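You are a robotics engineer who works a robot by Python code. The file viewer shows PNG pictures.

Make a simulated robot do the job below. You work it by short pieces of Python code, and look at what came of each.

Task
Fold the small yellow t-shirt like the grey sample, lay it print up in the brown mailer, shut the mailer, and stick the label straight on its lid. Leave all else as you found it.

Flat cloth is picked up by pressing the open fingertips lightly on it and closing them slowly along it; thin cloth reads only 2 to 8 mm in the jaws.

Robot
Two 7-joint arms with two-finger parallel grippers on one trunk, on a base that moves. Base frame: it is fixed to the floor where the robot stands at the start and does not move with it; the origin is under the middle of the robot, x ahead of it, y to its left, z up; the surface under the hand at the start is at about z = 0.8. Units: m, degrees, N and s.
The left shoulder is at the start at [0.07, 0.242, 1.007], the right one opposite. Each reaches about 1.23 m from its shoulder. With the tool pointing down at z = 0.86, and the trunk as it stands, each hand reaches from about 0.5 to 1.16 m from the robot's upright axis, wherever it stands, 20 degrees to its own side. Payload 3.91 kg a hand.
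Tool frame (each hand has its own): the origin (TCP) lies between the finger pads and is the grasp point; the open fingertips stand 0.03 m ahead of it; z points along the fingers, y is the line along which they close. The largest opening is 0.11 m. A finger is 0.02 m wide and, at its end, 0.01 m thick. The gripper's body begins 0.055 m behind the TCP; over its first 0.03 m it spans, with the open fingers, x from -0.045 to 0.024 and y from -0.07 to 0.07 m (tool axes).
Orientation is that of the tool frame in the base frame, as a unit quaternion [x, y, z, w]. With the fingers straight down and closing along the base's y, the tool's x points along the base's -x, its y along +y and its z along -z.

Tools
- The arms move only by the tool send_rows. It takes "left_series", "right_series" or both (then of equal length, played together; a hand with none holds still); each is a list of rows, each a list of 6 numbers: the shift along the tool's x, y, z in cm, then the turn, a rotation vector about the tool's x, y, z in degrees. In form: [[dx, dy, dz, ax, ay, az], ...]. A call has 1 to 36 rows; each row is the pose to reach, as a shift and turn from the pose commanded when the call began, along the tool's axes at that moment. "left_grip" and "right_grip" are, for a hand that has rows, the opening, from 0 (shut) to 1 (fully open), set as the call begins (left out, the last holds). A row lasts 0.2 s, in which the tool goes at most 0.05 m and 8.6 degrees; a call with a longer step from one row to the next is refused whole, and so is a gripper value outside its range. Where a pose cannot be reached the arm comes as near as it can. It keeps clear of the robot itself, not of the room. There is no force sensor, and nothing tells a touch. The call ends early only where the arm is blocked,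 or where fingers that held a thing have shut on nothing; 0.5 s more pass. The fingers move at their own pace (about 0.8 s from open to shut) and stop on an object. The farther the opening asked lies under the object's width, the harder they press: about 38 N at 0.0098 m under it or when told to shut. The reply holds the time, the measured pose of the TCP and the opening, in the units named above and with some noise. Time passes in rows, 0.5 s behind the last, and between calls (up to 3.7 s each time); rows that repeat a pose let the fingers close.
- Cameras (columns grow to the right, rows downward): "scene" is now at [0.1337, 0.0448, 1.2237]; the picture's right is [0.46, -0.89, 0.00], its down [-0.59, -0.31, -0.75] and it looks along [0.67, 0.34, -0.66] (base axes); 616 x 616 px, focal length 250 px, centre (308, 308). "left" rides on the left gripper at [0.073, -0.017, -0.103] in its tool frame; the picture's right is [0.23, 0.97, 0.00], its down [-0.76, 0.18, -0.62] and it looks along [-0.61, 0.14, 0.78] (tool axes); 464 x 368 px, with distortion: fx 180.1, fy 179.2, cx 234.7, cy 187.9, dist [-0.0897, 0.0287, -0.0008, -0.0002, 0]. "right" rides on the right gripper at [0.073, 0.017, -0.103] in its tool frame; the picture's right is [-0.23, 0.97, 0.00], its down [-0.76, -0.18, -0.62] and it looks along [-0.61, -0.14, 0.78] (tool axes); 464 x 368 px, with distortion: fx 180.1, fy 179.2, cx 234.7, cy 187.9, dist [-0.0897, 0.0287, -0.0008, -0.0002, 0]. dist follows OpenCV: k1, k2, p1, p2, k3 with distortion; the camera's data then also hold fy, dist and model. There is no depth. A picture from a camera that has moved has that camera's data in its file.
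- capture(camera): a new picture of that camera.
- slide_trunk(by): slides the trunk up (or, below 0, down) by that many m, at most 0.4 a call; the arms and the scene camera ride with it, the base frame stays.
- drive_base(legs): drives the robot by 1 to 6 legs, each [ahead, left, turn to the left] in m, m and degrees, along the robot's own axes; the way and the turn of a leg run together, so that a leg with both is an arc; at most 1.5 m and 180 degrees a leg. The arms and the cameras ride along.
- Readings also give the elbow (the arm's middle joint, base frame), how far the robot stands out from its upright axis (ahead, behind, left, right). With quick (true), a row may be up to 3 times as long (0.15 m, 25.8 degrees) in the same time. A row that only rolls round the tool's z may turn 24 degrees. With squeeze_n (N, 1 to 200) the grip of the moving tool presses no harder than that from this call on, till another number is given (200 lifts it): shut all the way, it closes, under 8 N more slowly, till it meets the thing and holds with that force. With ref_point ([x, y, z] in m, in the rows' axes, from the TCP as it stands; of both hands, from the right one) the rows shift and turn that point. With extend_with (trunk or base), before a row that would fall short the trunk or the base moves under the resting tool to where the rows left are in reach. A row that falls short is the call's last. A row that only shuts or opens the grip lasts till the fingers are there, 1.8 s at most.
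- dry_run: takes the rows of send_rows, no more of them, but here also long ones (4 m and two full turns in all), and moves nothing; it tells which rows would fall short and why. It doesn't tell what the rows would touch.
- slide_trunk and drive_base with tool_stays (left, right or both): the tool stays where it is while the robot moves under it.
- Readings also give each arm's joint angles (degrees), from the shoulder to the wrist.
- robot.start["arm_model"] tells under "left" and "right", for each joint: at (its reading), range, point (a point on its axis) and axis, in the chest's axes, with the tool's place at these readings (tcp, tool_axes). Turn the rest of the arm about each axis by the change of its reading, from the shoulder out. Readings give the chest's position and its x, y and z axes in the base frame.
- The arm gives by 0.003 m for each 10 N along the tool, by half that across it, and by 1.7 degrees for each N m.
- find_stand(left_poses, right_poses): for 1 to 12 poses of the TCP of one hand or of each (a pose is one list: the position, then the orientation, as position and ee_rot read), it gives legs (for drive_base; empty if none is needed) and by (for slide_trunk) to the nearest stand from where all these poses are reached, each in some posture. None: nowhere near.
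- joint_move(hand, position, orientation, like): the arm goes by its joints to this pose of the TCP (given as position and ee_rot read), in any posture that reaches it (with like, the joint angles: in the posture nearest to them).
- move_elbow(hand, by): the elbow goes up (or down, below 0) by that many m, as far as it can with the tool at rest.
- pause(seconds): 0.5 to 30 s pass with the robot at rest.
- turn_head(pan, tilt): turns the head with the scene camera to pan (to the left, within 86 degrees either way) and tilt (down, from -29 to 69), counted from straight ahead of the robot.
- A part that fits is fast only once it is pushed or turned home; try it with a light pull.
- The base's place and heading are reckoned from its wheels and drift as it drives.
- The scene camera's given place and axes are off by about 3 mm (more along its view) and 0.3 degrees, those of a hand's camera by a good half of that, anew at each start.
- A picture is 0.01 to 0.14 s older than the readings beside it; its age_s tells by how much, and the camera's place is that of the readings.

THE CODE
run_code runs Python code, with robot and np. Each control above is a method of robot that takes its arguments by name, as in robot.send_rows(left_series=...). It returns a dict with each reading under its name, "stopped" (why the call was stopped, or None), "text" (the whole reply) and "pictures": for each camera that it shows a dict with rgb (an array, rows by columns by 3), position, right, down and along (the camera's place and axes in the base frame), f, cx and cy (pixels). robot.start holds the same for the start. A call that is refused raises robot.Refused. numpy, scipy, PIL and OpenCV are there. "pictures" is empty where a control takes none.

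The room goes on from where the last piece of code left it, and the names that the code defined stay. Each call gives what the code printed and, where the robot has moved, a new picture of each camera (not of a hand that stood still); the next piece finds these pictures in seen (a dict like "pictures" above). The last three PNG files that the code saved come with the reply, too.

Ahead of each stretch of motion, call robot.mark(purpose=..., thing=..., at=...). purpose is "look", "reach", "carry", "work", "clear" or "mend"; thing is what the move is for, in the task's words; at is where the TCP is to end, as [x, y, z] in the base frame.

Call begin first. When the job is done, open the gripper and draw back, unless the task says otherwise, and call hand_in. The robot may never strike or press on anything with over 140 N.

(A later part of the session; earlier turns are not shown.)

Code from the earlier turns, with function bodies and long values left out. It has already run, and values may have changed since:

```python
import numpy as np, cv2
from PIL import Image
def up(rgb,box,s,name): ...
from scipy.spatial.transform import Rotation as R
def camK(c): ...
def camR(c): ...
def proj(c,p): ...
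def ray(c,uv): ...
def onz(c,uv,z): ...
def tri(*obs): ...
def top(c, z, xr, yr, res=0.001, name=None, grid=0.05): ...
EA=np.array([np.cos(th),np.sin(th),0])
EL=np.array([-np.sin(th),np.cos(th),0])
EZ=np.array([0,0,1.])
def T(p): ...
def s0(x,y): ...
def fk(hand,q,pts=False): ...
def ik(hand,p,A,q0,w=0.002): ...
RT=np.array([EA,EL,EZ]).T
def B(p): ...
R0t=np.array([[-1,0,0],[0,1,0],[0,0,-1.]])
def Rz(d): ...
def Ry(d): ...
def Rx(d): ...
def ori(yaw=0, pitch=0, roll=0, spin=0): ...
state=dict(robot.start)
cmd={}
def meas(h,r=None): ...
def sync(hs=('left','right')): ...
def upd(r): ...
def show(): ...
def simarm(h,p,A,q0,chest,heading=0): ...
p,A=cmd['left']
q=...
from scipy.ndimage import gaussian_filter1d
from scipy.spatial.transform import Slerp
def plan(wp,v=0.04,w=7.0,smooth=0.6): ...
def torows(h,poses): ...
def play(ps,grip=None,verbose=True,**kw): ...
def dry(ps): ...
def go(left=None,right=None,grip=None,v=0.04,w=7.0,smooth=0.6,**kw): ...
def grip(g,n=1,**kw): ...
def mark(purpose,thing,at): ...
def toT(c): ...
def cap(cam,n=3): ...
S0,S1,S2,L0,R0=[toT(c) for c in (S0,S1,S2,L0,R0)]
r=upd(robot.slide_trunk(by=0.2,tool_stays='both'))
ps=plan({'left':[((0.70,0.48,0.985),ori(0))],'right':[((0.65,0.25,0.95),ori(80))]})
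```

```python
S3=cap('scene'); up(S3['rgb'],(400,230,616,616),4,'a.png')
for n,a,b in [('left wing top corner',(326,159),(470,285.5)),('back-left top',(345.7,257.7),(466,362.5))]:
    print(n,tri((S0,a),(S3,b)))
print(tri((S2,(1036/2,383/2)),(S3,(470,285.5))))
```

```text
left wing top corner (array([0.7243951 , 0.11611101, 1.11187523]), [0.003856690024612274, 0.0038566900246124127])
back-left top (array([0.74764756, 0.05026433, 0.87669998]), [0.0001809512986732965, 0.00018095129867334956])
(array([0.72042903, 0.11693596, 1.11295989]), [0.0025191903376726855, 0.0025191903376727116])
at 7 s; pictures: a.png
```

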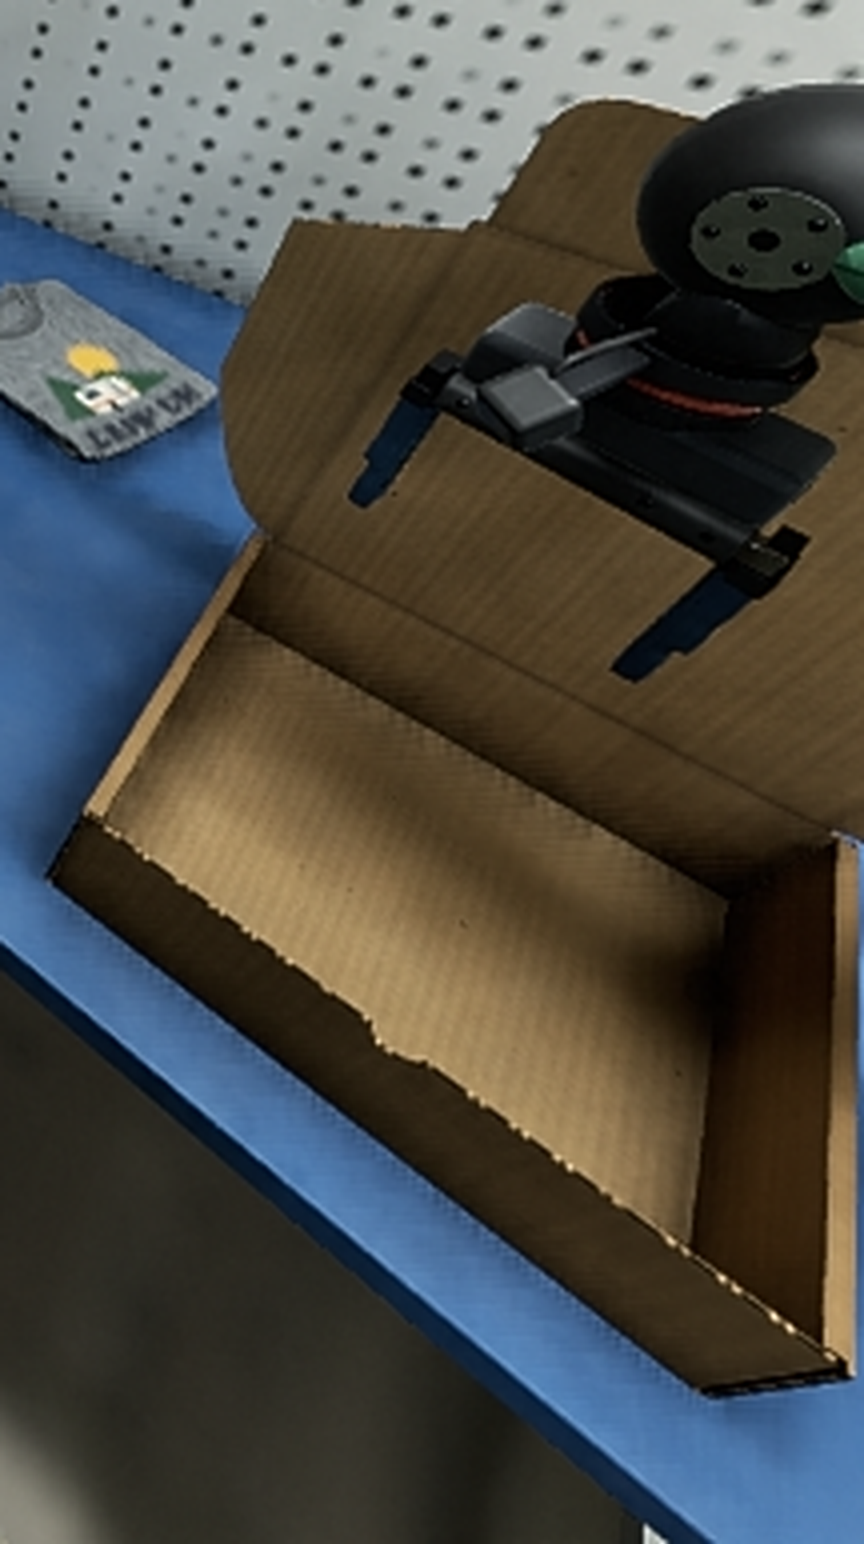

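```python
go(left=[((0.68,0.54,0.985),ori(-7)),((0.70,0.49,0.985),ori(0))],right=[((0.58,0.12,1.0),ori(20)),((0.63,0.27,0.95),ori(75))])
L1=cap('left');R1=cap('right')
r=upd(robot.drive_base(legs=[[-0.07,0.24,14.2]],tool_stays='both')); sync(); show()
r=upd(robot.turn_head(pan=5,tilt=35))
up(L1['rgb'],(60,0,400,220),4,'a.png');up(R1['rgb'],(60,0,400,220),4,'b.png')
```

```text
t 11.4 stopped None base [-0.0014, 0.0023, -0.2] chest [0.0106 0.006  1.2053]
left [0.6984 0.4896 0.9867] z [-0.  0. -1.] y [0. 1. 0.] w 0.1099 elbow [0.2603 0.7421 1.171 ] q [-44.6, 84.8, 45.1, 115.1, 86.4, -91.8, 35.2] err mm [-1.6 -0.4  1.7]
right [0.6283 0.2693 0.9517] z [ 0.  0. -1.] y [-0.97  0.26 -0.  ] w 0.1099 elbow [ 0.5507 -0.2301  1.202 ] q [90.0, -12.5, -96.1, 88.2, 89.5, -83.4, 11.5] err mm [-1.7 -0.7  1.7]
t 17.1 stopped None base [-0.1042, 0.23, 14.5] chest [-0.0304  0.2502  1.2023]
left [0.6952 0.4954 0.9869] z [-0. -0. -1.] y [-0.  1. -0.] w 0.1099 elbow [0.3909 0.8528 1.375 ] q [-61.7, 135.5, 50.8, 110.0, 103.2, -66.5, 55.7] err mm [0. 0. 0.]
right [0.6261 0.2749 0.9518] z [ 0. -0. -1.] y [-0.97  0.25 -0.  ] w 0.1099 elbow [ 0.5238 -0.2141  1.218 ] q [92.4, 28.4, -98.7, 111.8, 88.5, -82.1, 8.4] err mm [0. 0. 0.]
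at 19 s; pictures: scene, right, left, a.png, b.png
```

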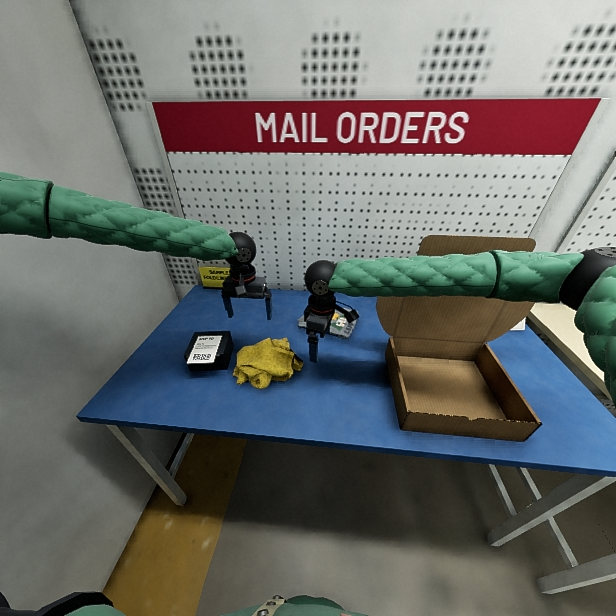

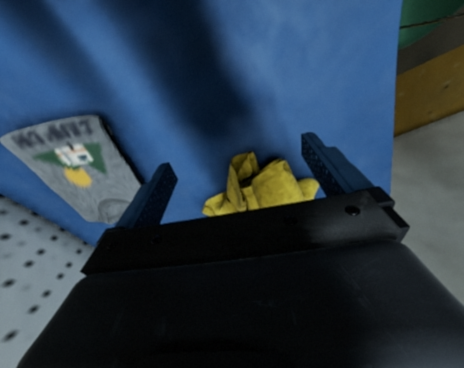

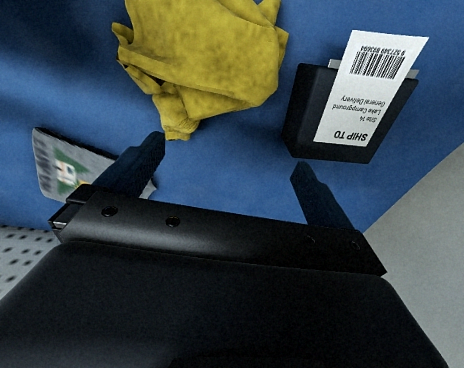

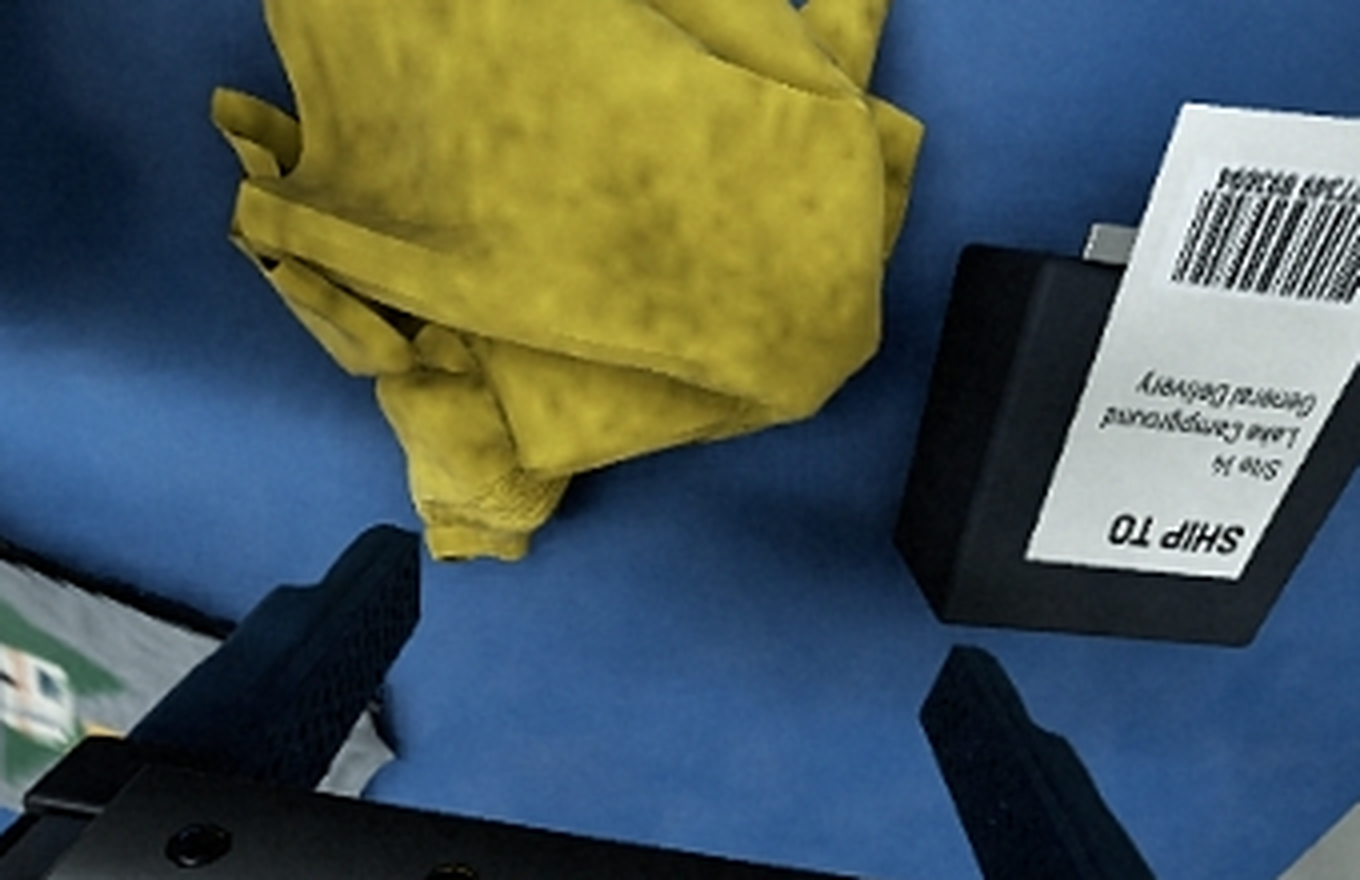

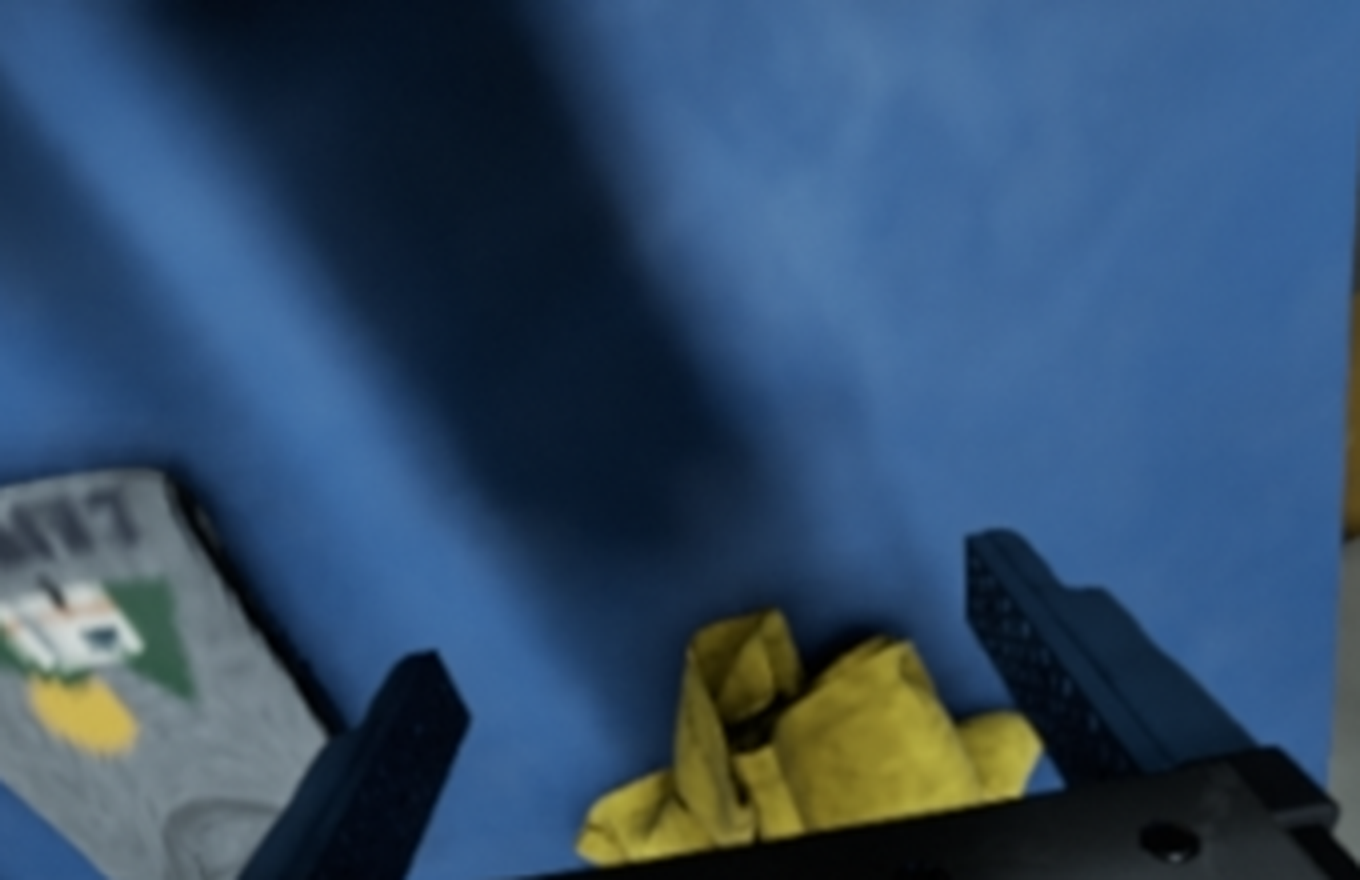

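```python
L2=cap('left',4);R2=cap('right',4);S4=cap('scene',4)
def l1(x,y): return (60+x/4,y/4)
for n,a,b in [('collar tip',l1(432,555),l1(578,845)),('sleeve tip',l1(218,90),l1(775,610)),('shoulder',l1(378,376),l1(675,772)),('sleeve far',l1(232,235),l1(690,640))]:
    print(n,tri((L1,a),(R1,b)))
top(L2,0.82,(0.52,0.82),(0.28,0.62),0.0004,'a.png')
top(R2,0.82,(0.52,0.82),(0.28,0.62),0.0004,'b.png')
top(S4,0.80,(0.35,1.15),(-0.4,0.95),0.0012,'c.png')
```

```text
collar tip (array([0.76048225, 0.39400822, 0.81884428]), [0.0004773158931702365, 0.00047731589317015884])
sleeve tip (array([0.62744913, 0.32759124, 0.8130264 ]), [3.2537987342288315e-05, 3.2537987342207427e-05])
shoulder (array([0.69633012, 0.3745906 , 0.82015007]), [3.801440910463329e-06, 3.801440910483191e-06])
sleeve far (array([0.66312242, 0.32494909, 0.8112235 ]), [0.0009326489658678342, 0.0009326489658676503])
at 19 s; pictures: a.png, b.png, c.png
```

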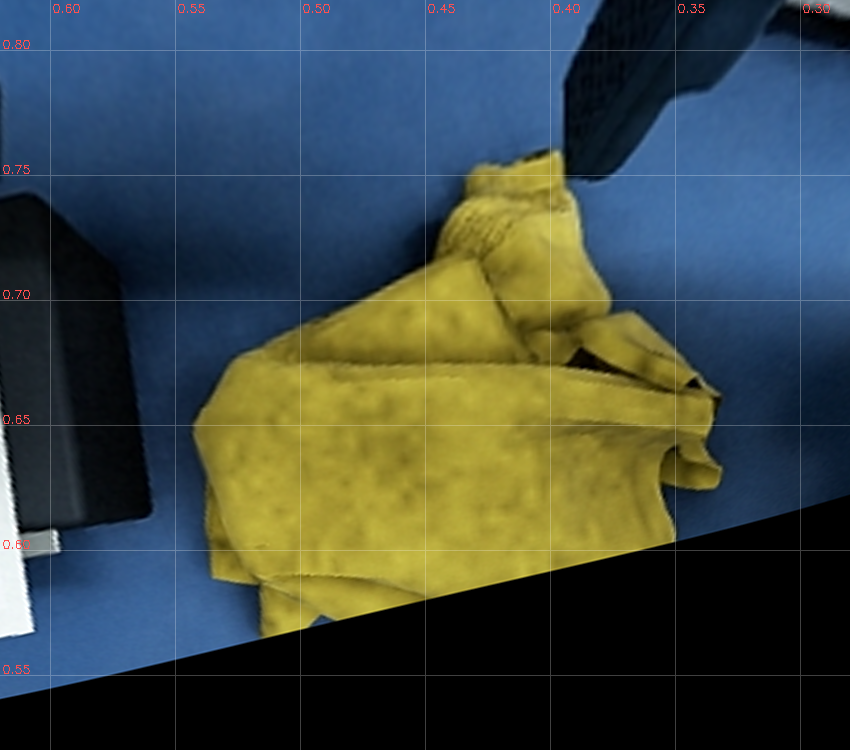

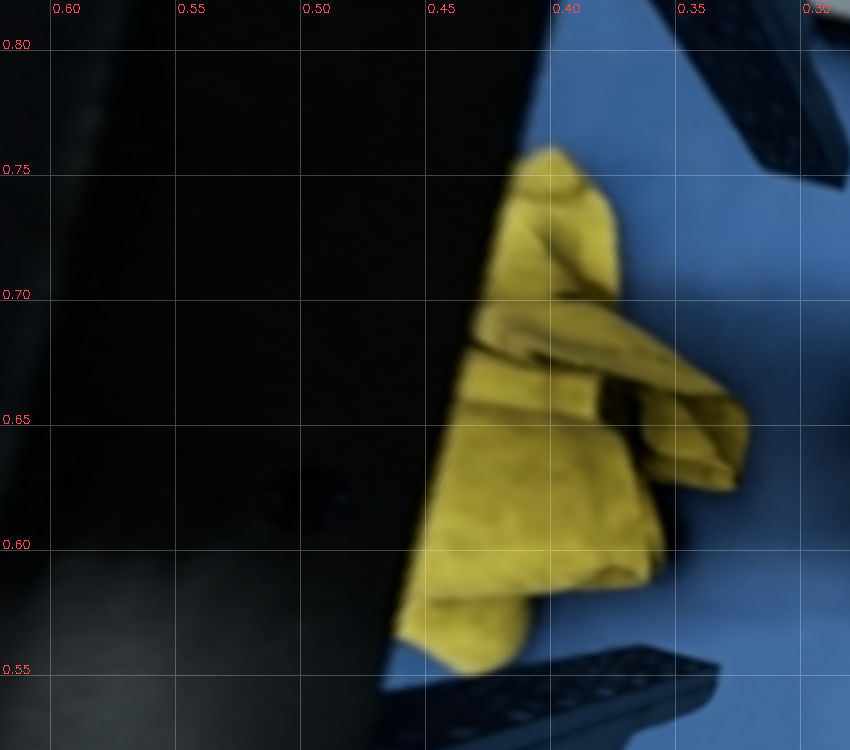

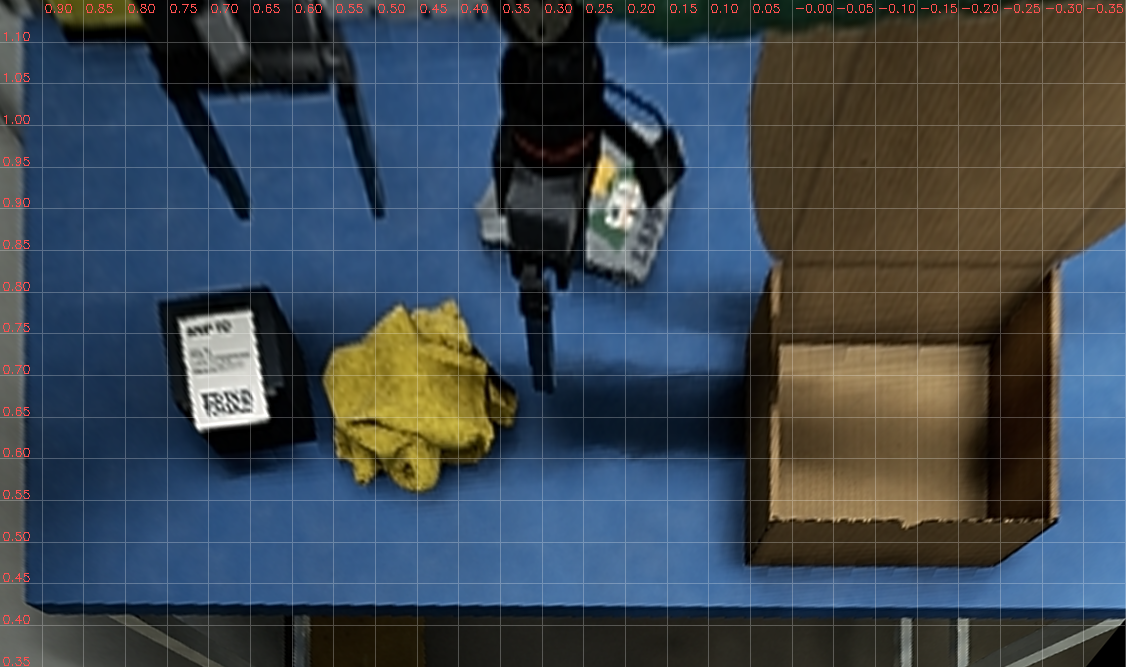

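```python
for tgt in [(0.75,0.42,0.84),(0.6,0.3,0.84),(0.48,0.25,0.84),(0.75,0.25,0.84),(0.5,0.4,1.25)]:
    r=robot.dry_run(left_series=torows('left',[(np.array(tgt),ori(0))])); print(tgt,r['text'][:500])
```

```text
(0.75, 0.42, 0.84) left hand would fall short: row 1 (row 1: joint 1, 2 at its end (1 is at the shoulder); short by 0.067 m and 0.0 degrees; another posture of the arm reaches the last pose; with extend_with the robot looks for a place from which the rows are in reach)
(0.6, 0.3, 0.84) left hand would fall short: row 1 (row 1: joint 1, 2 at its end (1 is at the shoulder); short by 0.117 m and 0.0 degrees; the last pose is in reach with the trunk moved by 0.15 m; with extend_with the robot looks for a place from which the rows are in reach)
(0.48, 0.25, 0.84) left hand would fall short: row 1 (row 1: joint 1, 2 at its end (1 is at the shoulder); short by 0.164 m and 0.0 degrees; another posture of the arm reaches the last pose; with extend_with the robot looks for a place from which the rows are in reach)
(0.75, 0.25, 0.84) left hand would fall short: row 1 (row 1: joint 1, 2 at its end (1 is at the shoulder); short by 0.189 m and 0.0 degrees; the last pose is in reach with the trunk moved by -0.05 m; with extend_with the robot looks for a place from which the rows are in reach)
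(0.5, 0.4, 1.25) every row is in reach
at 19 s; pictures: scene
```

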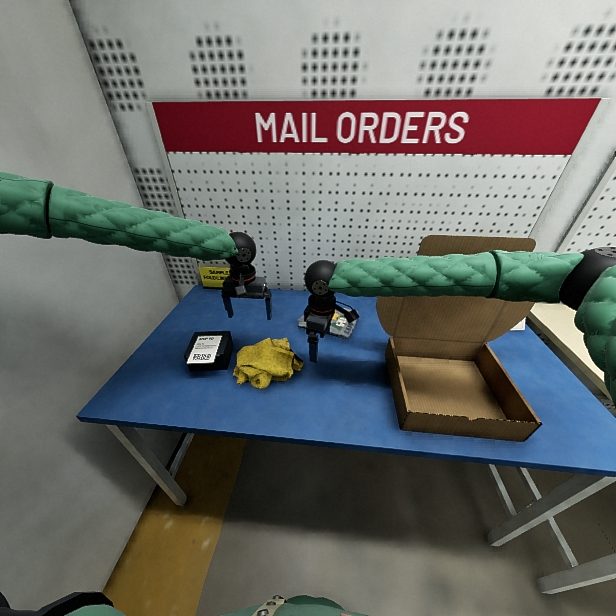

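```python
ch=np.array([-0.0304,0.13,1.2023])
q=np.array(state['left_joint angles']); p,A=cmd['left']
for s in np.linspace(0,1,4):
    q,e,pts=simarm('left',p,A,q,np.array([-0.0304,0.25-0.12*s,1.2023]),0.5); print(np.round(q),round(e,3),np.round(pts[3],2))
qs=q.copy()
for tgt,yaw,q0 in [((0.55,0.66,1.05),-20,[95,75,-95,110,90,-90,10]),((0.58,0.64,1.05),-20,[110,70,-110,110,90,-90,10])]:
    q2,e,pts=simarm('left',tgt,ori(yaw),q0,ch,0.5); print('target',np.round(q2),e)
    for s in np.linspace(0,1,9):
        t,Aa,pp=fk('left',qs+(q2-qs)*s,True); print(np.round(ch+t,2),np.round(Aa[:,2],2),'elbow',np.round(ch+pp[3],2))
```

```text
[-63. 136.  51. 109. 104. -66.  55.] 0.0 [0.4  0.85 1.37]
[-62. 132.  50. 109. 103. -67.  51.] 0.0 [0.38 0.83 1.37]
[-62. 129.  49. 108. 103. -68.  48.] 0.0 [0.36 0.81 1.36]
[-61. 126.  48. 107. 102. -69.  44.] 0.0 [0.33 0.79 1.35]
target [ 97.  85. -94. 118.  92. -93.  13.] 3.0815975145270404e-07
[0.7  0.49 0.99] [-0. -0. -1.] elbow [0.34 0.79 1.35]
[0.67 0.62 1.05] [ 0.03  0.12 -0.99] elbow [0.25 0.82 1.41]
[0.61 0.72 1.09] [ 0.04  0.17 -0.99] elbow [0.15 0.85 1.42]
[0.55 0.78 1.1 ] [ 0.03  0.14 -0.99] elbow [0.07 0.88 1.39]
[0.51 0.8  1.08] [ 0.03  0.08 -1.  ] elbow [0.02 0.89 1.34]
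[0.5  0.79 1.05] [ 0.02  0.   -1.  ] elbow [0.01 0.9  1.28]
[0.51 0.75 1.03] [ 0.01 -0.05 -1.  ] elbow [0.03 0.91 1.23]
[0.53 0.7  1.03] [ 0.   -0.06 -1.  ] elbow [0.07 0.91 1.21]
[0.55 0.65 1.05] [-0. -0. -1.] elbow [0.12 0.9  1.22]
target [ 111.   80. -109.  116.   94.  -89.   15.] 3.313614768764155e-07
[0.7  0.49 0.99] [-0. -0. -1.] elbow [0.34 0.79 1.35]
[0.66 0.63 1.06] [ 0.04  0.12 -0.99] elbow [0.24 0.83 1.41]
[0.6  0.74 1.09] [ 0.04  0.15 -0.99] elbow [0.14 0.86 1.41]
[0.54 0.8  1.08] [ 0.04  0.1  -0.99] elbow [0.06 0.88 1.37]
[0.51 0.81 1.05] [ 0.04  0.01 -1.  ] elbow [0.02 0.9  1.31]
[0.51 0.78 1.02] [ 0.03 -0.08 -1.  ] elbow [0.02 0.91 1.25]
[0.54 0.73 1.  ] [ 0.02 -0.12 -0.99] elbow [0.06 0.91 1.21]
[0.56 0.67 1.02] [ 0.  -0.1 -1. ] elbow [0.11 0.9  1.21]
[0.58 0.63 1.05] [-0. -0. -1.] elbow [0.16 0.89 1.24]
at 19 s; pictures: none, as the robot has not moved
```

```python
def quatB(A): return [float(x) for x in R.from_matrix(RT@A).as_quat()]
def jmove(h,p,A,like=None):
    kw={'like':[float(x) for x in like]} if like is not None else {}
    r=upd(robot.joint_move(hand=h,position=[float(x) for x in B(p)],orientation=quatB(A),**kw)); 
    cmd[h]=(np.array(p,float),A)
    if r['stopped']: print(r['text']); sync([h])
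    show(); return r
mark('reach','the yellow t-shirt',(0.55,0.68,1.05))
r=upd(robot.drive_base(legs=[[0,-0.12,0]],tool_stays='both')); sync(); show()
try:
    jmove('left',(0.55,0.68,1.05),ori(-20),like=[97,85,-94,116,92,-93,13])
except robot.Refused as e: print('refused',e)
```

```text
t 22.1 stopped None base [-0.0698, 0.1151, 14.7] chest [-0.0295  0.1322  1.2019]
left [0.6947 0.4969 0.987 ] z [-0.  0. -1.] y [-0.01  1.    0.  ] w 0.1099 elbow [0.3245 0.7972 1.357 ] q [-58.6, 125.8, 46.9, 108.5, 102.0, -68.8, 45.2] err mm [0. 0. 0.]
right [0.6261 0.2759 0.9516] z [ 0. -0. -1.] y [-0.97  0.25 -0.  ] w 0.1099 elbow [ 0.5621 -0.2216  1.21  ] q [91.3, 16.0, -97.2, 103.7, 88.9, -82.9, 12.7] err mm [0. 0. 0.]
t 32.4 stopped None base [-0.0698, 0.1152, 14.7] chest [-0.0314  0.1339  1.2046]
left [0.5499 0.6807 1.0493] z [-0. -0. -1.] y [ 0.34  0.94 -0.  ] w 0.1099 elbow [0.1008 0.9086 1.192 ] q [68.1, 85.1, -62.0, 118.2, 91.1, -96.1, 12.4] err mm [-0.1  0.7 -0.7]
right [0.626  0.2765 0.9515] z [ 0. -0. -1.] y [-0.97  0.25 -0.  ] w 0.1099 elbow [ 0.5619 -0.2225  1.211 ] q [91.1, 16.0, -97.4, 103.5, 88.8, -82.7, 12.5] err mm [-0.1  0.5 -0.1]
at 32 s; pictures: scene, left
```

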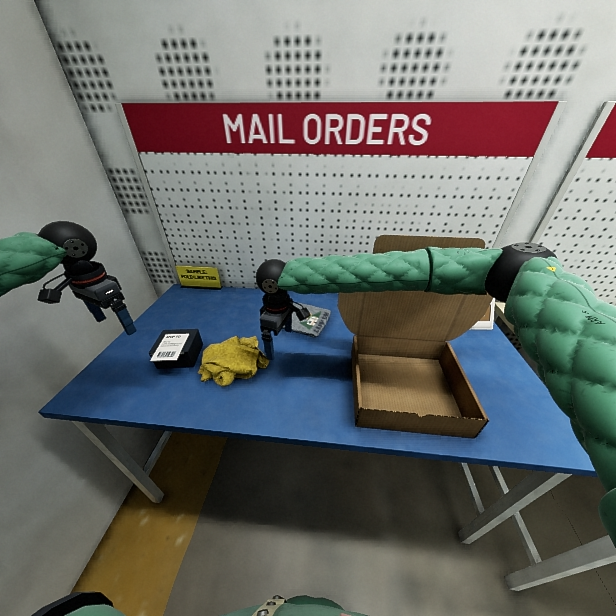

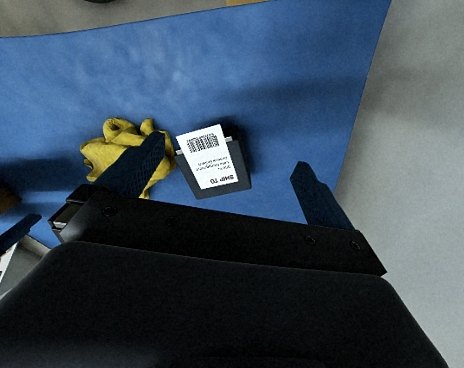

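```python
def lidclear(pts,tcp):
    segs=[(pts[1],pts[3],0.07),(pts[3],pts[5],0.055),(pts[5],tcp,0.05)]; best=9
    for a,b,r_ in segs:
        for s in np.linspace(0,1,15):
            p=a+(b-a)*s
            for lo,hi in LID:
                best=min(best,np.linalg.norm(p-np.clip(p,lo,hi))-r_)
    return best
LID=[(np.array([0.715,-0.32,0.88]),np.array([0.76,0.125,1.125])),(np.array([0.715,-0.25,1.1]),np.array([0.76,0.045,1.23])),(np.array([0.47,-0.25,0.8]),np.array([0.74,0.055,0.888]))]
def simpath(ps,step=2):
    ch=T(state['chest position']); hd=state['robot x, y, heading'][2]-14
    for h in ps:
        q=state[h+'_joint angles']; mn=9; me=0; lm=0
        for p,A in ps[h][::step]+[ps[h][-1]]:
            q,e,pts=simarm(h,p,A,q,ch,hd); mn=min(mn,lidclear(pts,p)); me=max(me,e); lm=max(lm,pts[:,1].max())
        print(h,'q',np.round(q),'elbow',np.round(pts[3],2),'lid clear',round(mn,3),'ik err',round(me,3),'lmax',round(lm,2))
ps=plan({'right':[((0.725,0.39,0.90),ori(20))]}); simpath(ps); dry(ps)
mark('reach','the yellow t-shirt',(0.725,0.39,0.90))
play(ps,{'right':0.5})
R3=cap('right',4); top(R3,0.82,(0.6,0.82),(0.28,0.52),0.0003,'a.png',grid=0.02)
```

```text
right q [ 86.   1. -98.  77.  88. -81.  57.] elbow [ 0.57 -0.08  1.17] lid clear 0.016 ik err 0.0 lmax 0.39
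dry: 10 rows; every row is in reach
t 34.9 stopped None base [-0.0698, 0.1152, 14.7] chest [-0.031   0.1351  1.2035]
left [0.55   0.6802 1.0497] z [-0. -0. -1.] y [ 0.34  0.94 -0.  ] w 0.1099 elbow [0.1008 0.9086 1.191 ] q [68.3, 85.0, -61.9, 118.4, 91.1, -96.3, 12.7] err mm [ 0.   0.2 -0.3]
right [0.7246 0.3896 0.9001] z [ 0. -0. -1.] y [-0.35  0.94 -0.  ] w 0.0554 elbow [ 0.5712 -0.0899  1.171 ] q [87.0, 2.0, -97.7, 78.5, 88.2, -81.6, 57.3] err mm [-0.4 -0.4  0.1]
at 35 s; pictures: scene, right, a.png
```

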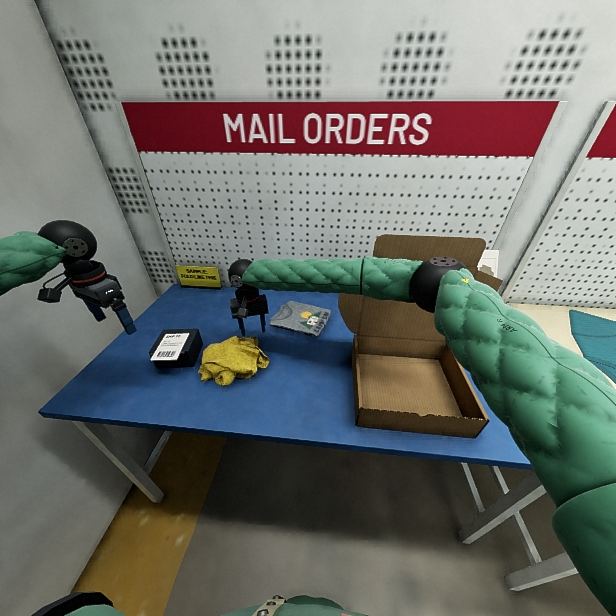

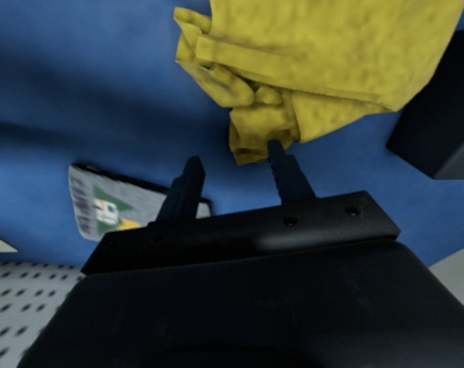

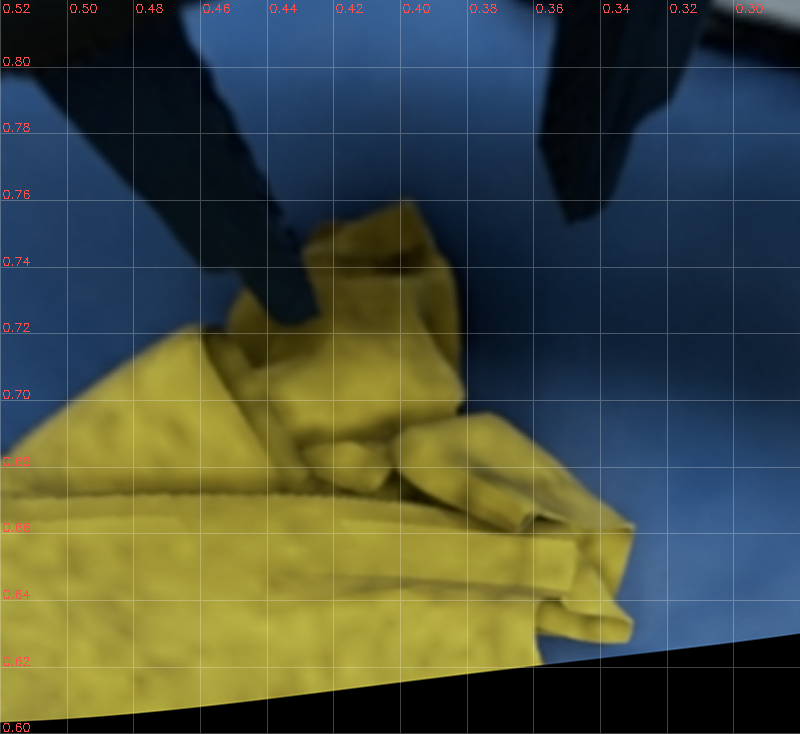

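```python
mark('reach','the yellow t-shirt',(0.718,0.397,0.833))
go(right=[((0.718,0.397,0.865),ori(12)),((0.718,0.397,0.833),ori(12))],v=[0.03,0.015])
grip({'right':0.0},n=2)
R4=cap('right',2); up(R4['rgb'],(100,40,380,230),4,'a.png')
```

```text
t 36.4 stopped None base [-0.0698, 0.1152, 14.7] chest [-0.0323  0.1347  1.205 ]
left [0.5494 0.6802 1.05  ] z [-0. -0. -1.] y [ 0.34  0.94 -0.  ] w 0.1099 elbow [0.1018 0.9084 1.192 ] q [68.1, 85.0, -62.0, 118.3, 91.0, -96.2, 12.6] err mm [-0.6  0.2  0. ]
right [0.7174 0.3977 0.8373] z [ 0.    0.01 -1.  ] y [-0.21  0.98  0.01] w 0.0554 elbow [ 0.5669 -0.0785  1.134 ] q [83.1, 0.7, -99.7, 76.6, 85.1, -78.1, 65.6] err mm [-0.6  0.7  4.3]
t 41.9 stopped None base [-0.0698, 0.1152, 14.7] chest [-0.032   0.135   1.2048]
left [0.5497 0.6804 1.0499] z [-0. -0. -1.] y [ 0.34  0.94 -0.  ] w 0.1099 elbow [0.1018 0.9084 1.192 ] q [68.2, 85.0, -62.0, 118.3, 91.0, -96.3, 12.6] err mm [-0.3  0.4 -0.1]
right [0.7178 0.3985 0.8371] z [-0.    0.01 -1.  ] y [-0.2   0.98  0.01] w 0.0073 elbow [ 0.5669 -0.0785  1.133 ] q [83.0, 0.7, -99.5, 76.5, 85.1, -78.3, 65.6] err mm [-0.2  1.5  4.1]
at 42 s; pictures: scene, right, a.png
```

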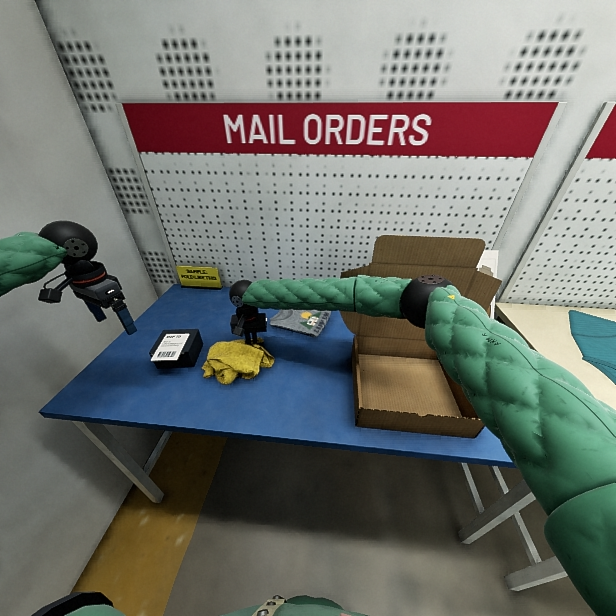

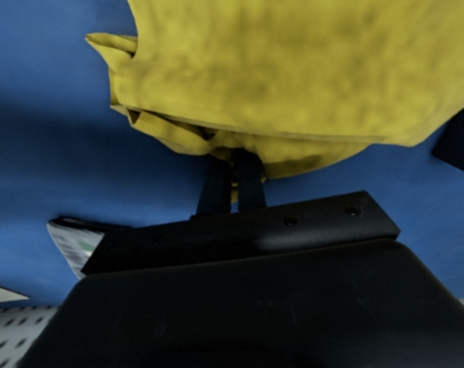

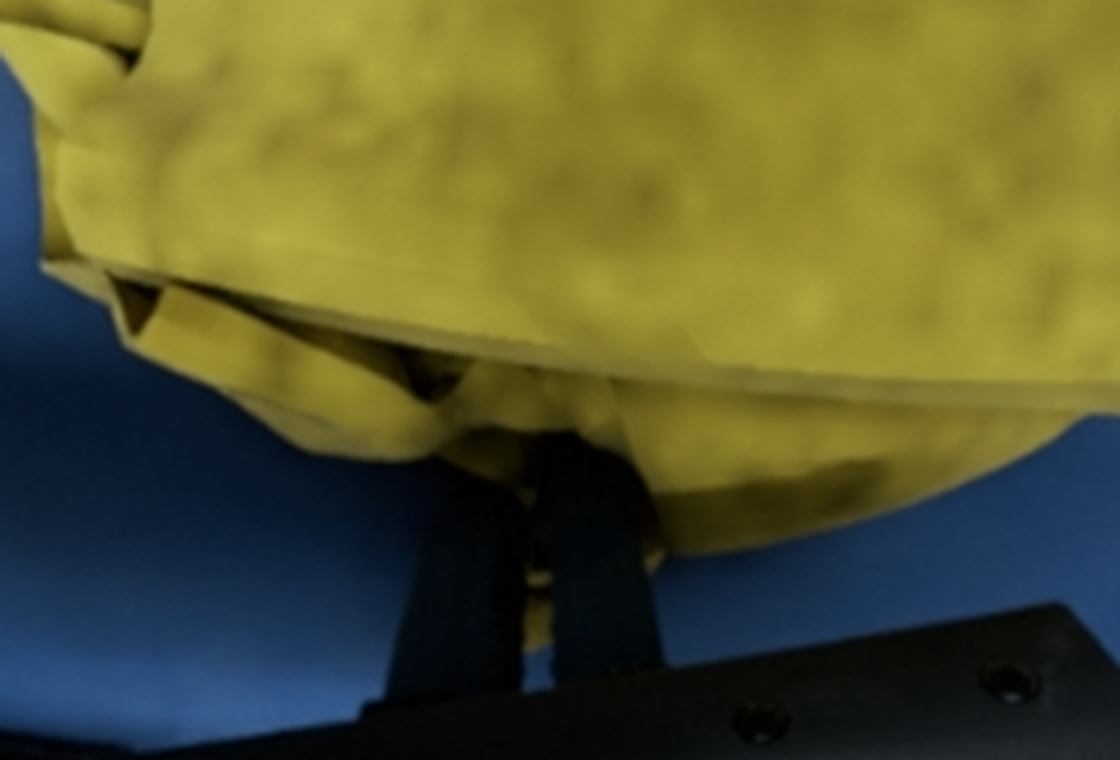

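```python
ps=plan({'right':[((0.70,0.39,0.95),ori(20)),((0.62,0.34,1.15),ori(50)),((0.55,0.30,1.33),ori(85))]},v=0.035); simpath(ps); dry(ps)
mark('work','the yellow t-shirt',(0.55,0.30,1.33))
play(ps)
S5=cap('scene',4); up(S5['rgb'],(130,110,400,450),3,'a.png')
```

```text
right q [ 107.   11.  -74.   99.  110. -106.    9.] elbow [ 0.55 -0.18  1.37] lid clear 0.025 ik err 0.0 lmax 0.4
dry: 18 rows; every row is in reach
t 50.1 stopped None base [-0.0698, 0.1152, 14.7] chest [-0.0322  0.1343  1.2045]
left [0.5498 0.6806 1.0497] z [-0. -0. -1.] y [ 0.34  0.94 -0.  ] w 0.1099 elbow [0.1018 0.9084 1.192 ] q [68.1, 85.0, -62.0, 118.2, 91.1, -96.2, 12.5] err mm [-0.2  0.6 -0.3]
right [0.5505 0.3004 1.3299] z [-0.  0. -1.] y [-1.    0.09  0.  ] w 0.0063 elbow [ 0.5245 -0.1947  1.413 ] q [112.0, 13.0, -78.7, 100.1, 114.1, -101.0, 7.2] err mm [ 0.5  0.4 -0.1]
at 51 s; pictures: scene, right, a.png
```

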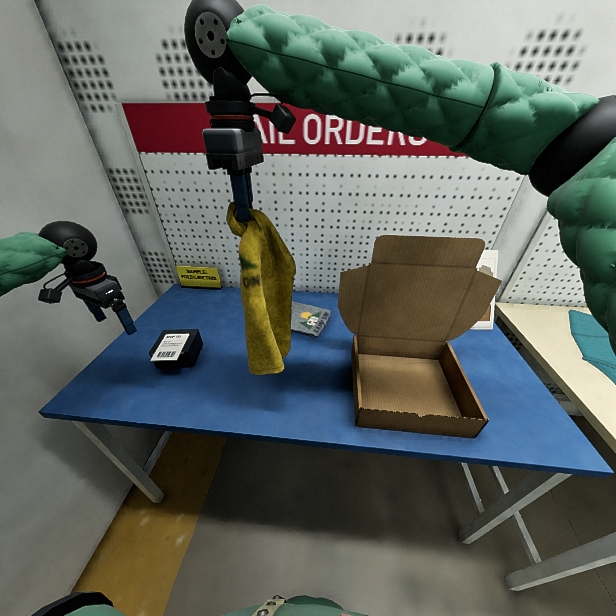

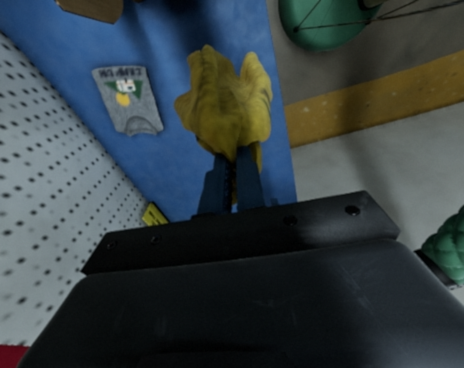

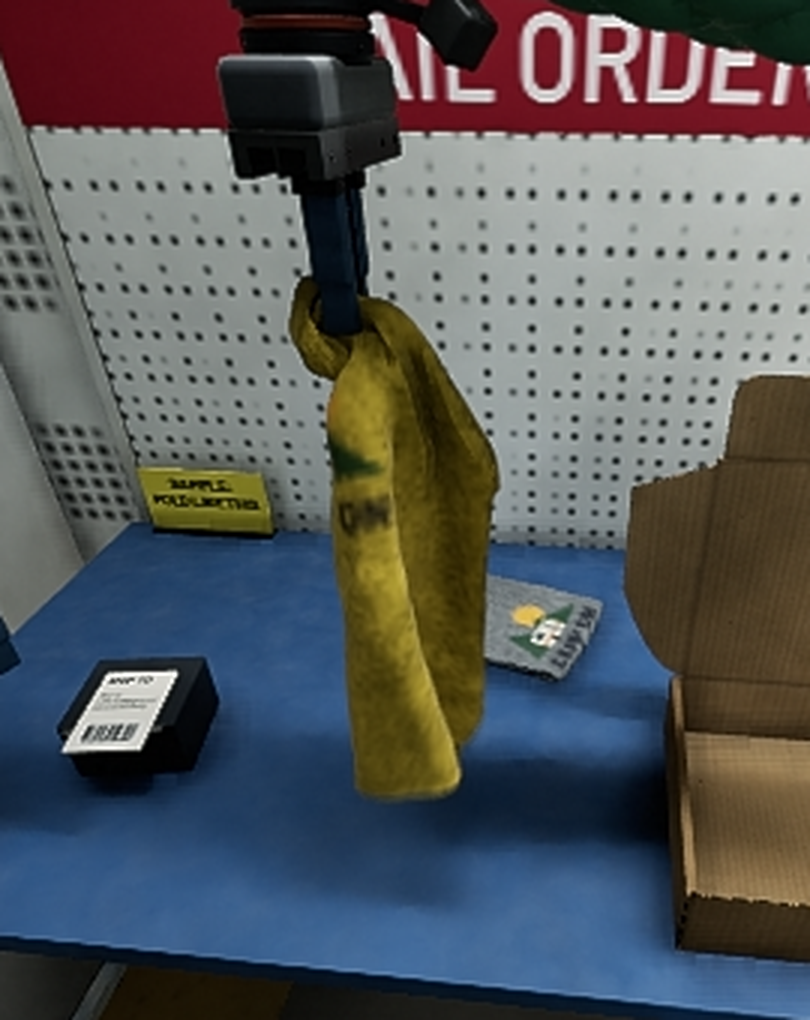

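```python
R5=cap('right',6); 
def up2(rgb,box,s,name,gam=1.0):
    x0,y0,x1,y1=box; a=(255*(rgb[y0:y1,x0:x1]/255.)**gam).astype(np.uint8)
    Image.fromarray(a).resize(((x1-x0)*s,(y1-y0)*s),Image.BICUBIC).save(name)
up2(R5['rgb'],(160,30,300,200),6,'a.png',0.7)
S5=cap('scene',8); up2(S5['rgb'],(210,180,320,390),6,'b.png',0.7)
```

```text
at 52 s; pictures: a.png, b.png
```

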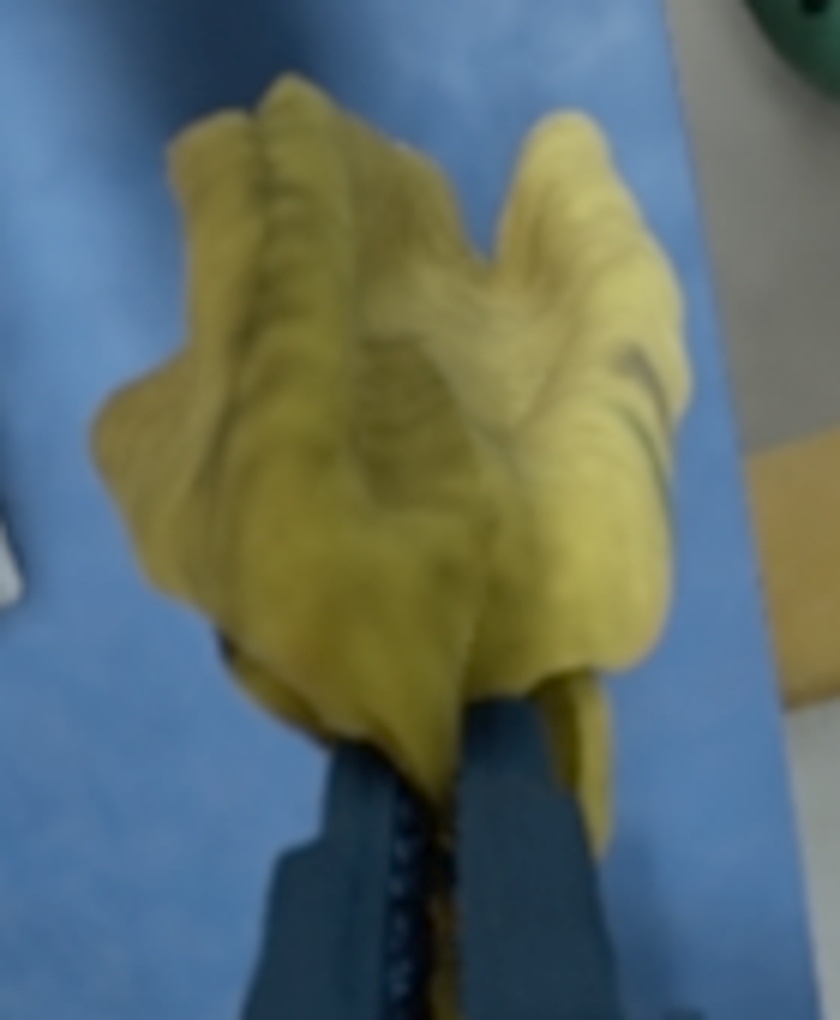

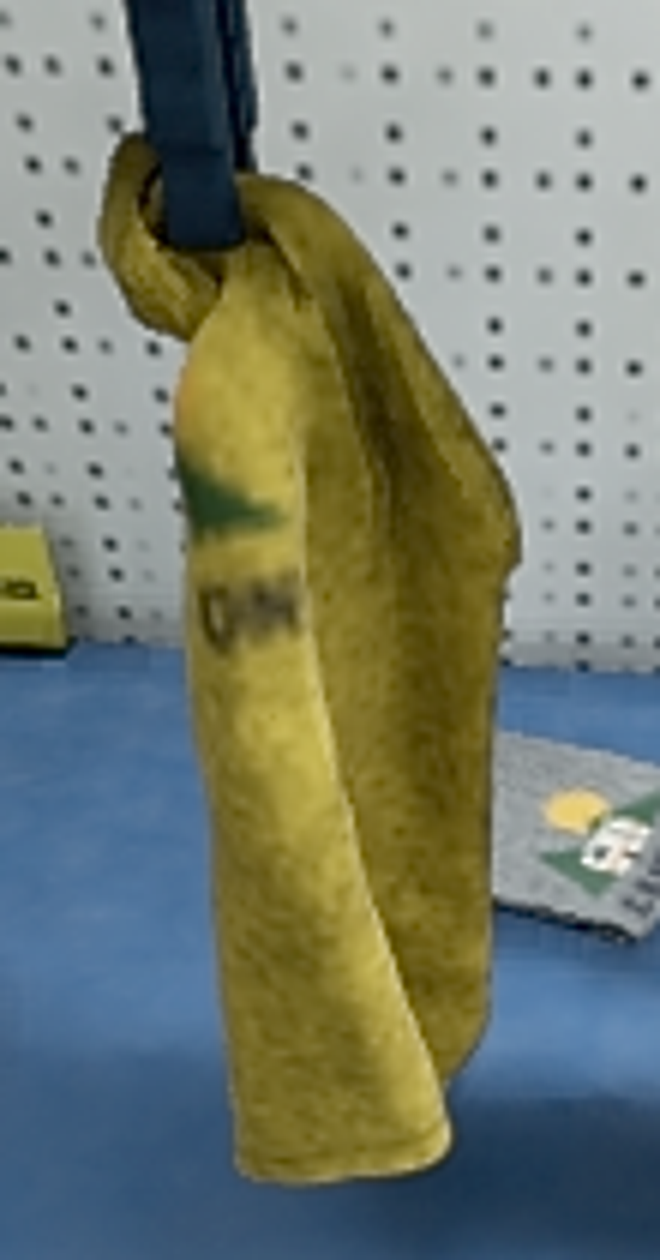

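```python
ps=plan({'left':[((0.58,0.50,1.25),ori(-90,65))]}); simpath(ps); r=dry(ps)
if 'every row' in r['text']:
    mark('reach','the yellow t-shirt',(0.58,0.50,1.25))
    play(ps,{'left':0.6})
    L6=cap('left',4); up2(np.ascontiguousarray(np.rot90(L6['rgb'],2)),(100,100,380,368),4,'a.png',0.8)
```

```text
left q [ 67.  78. -50. 113. 147. -70. -58.] elbow [0.16 0.9  1.18] lid clear 0.368 ik err 0.0 lmax 0.91
dry: 16 rows; every row is in reach
t 56.0 stopped None base [-0.0698, 0.1152, 14.7] chest [-0.0316  0.1339  1.2045]
left [0.5794 0.5007 1.2506] z [-0.   -0.91 -0.42] y [ 1. -0.  0.] w 0.0663 elbow [0.1537 0.8975 1.179 ] q [68.8, 78.7, -50.8, 113.7, 147.1, -69.9, -57.9] err mm [-0.6  0.7  0.6]
right [0.55   0.3005 1.3303] z [-0.  0. -1.] y [-1.    0.09  0.  ] w 0.0063 elbow [ 0.5247 -0.1937  1.413 ] q [112.1, 12.9, -78.6, 100.2, 114.1, -101.1, 7.4] err mm [0.  0.5 0.3]
at 56 s; pictures: scene, left, a.png
```

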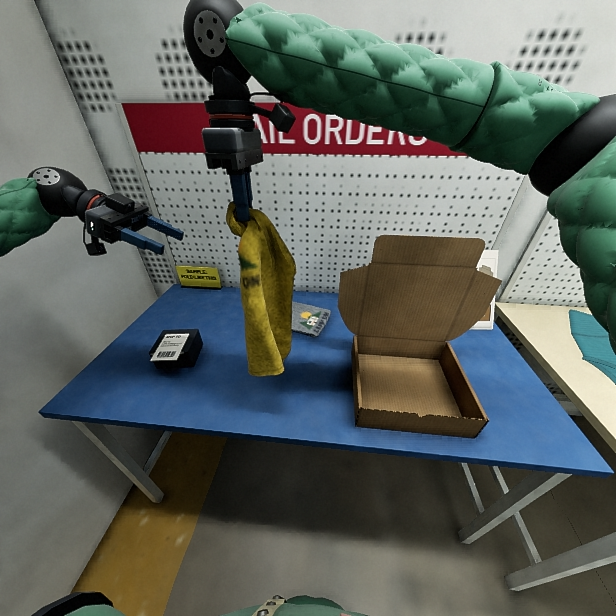

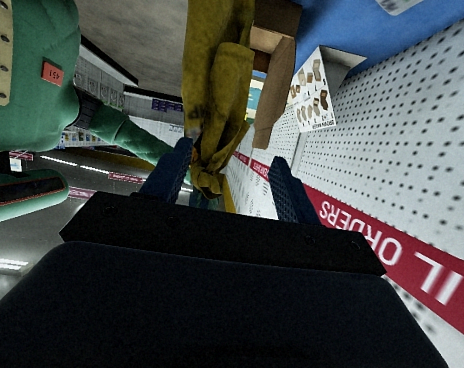

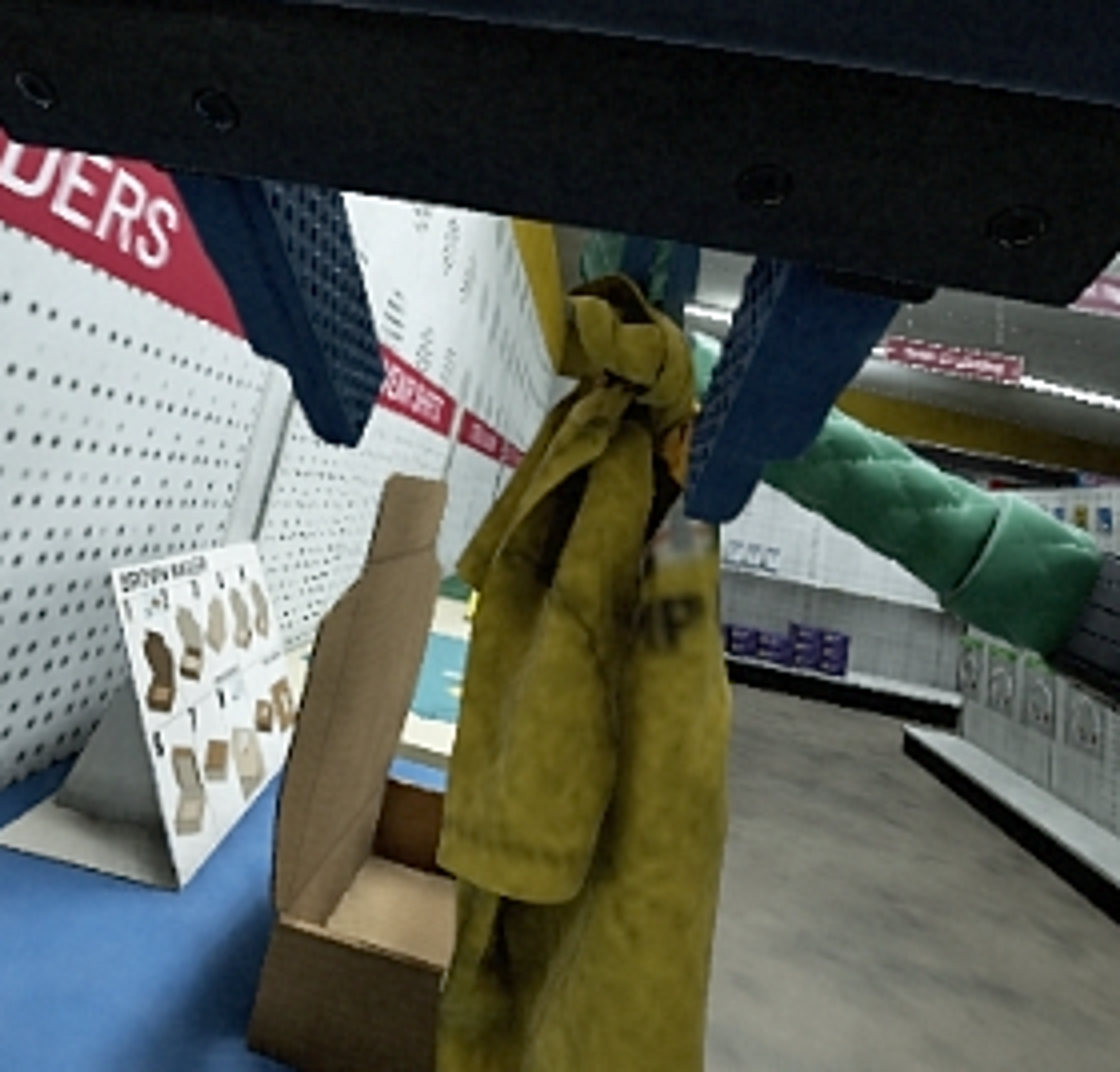

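```python
L6=cap('left',12)
rot=np.ascontiguousarray(np.rot90(L6['rgb'],2))
up2(rot,(195,155,295,340),7,'a.png',0.6)
up2(rot,(120,230,185,325),12,'b.png',1.0)
```

```text
at 56 s; pictures: a.png, b.png
```

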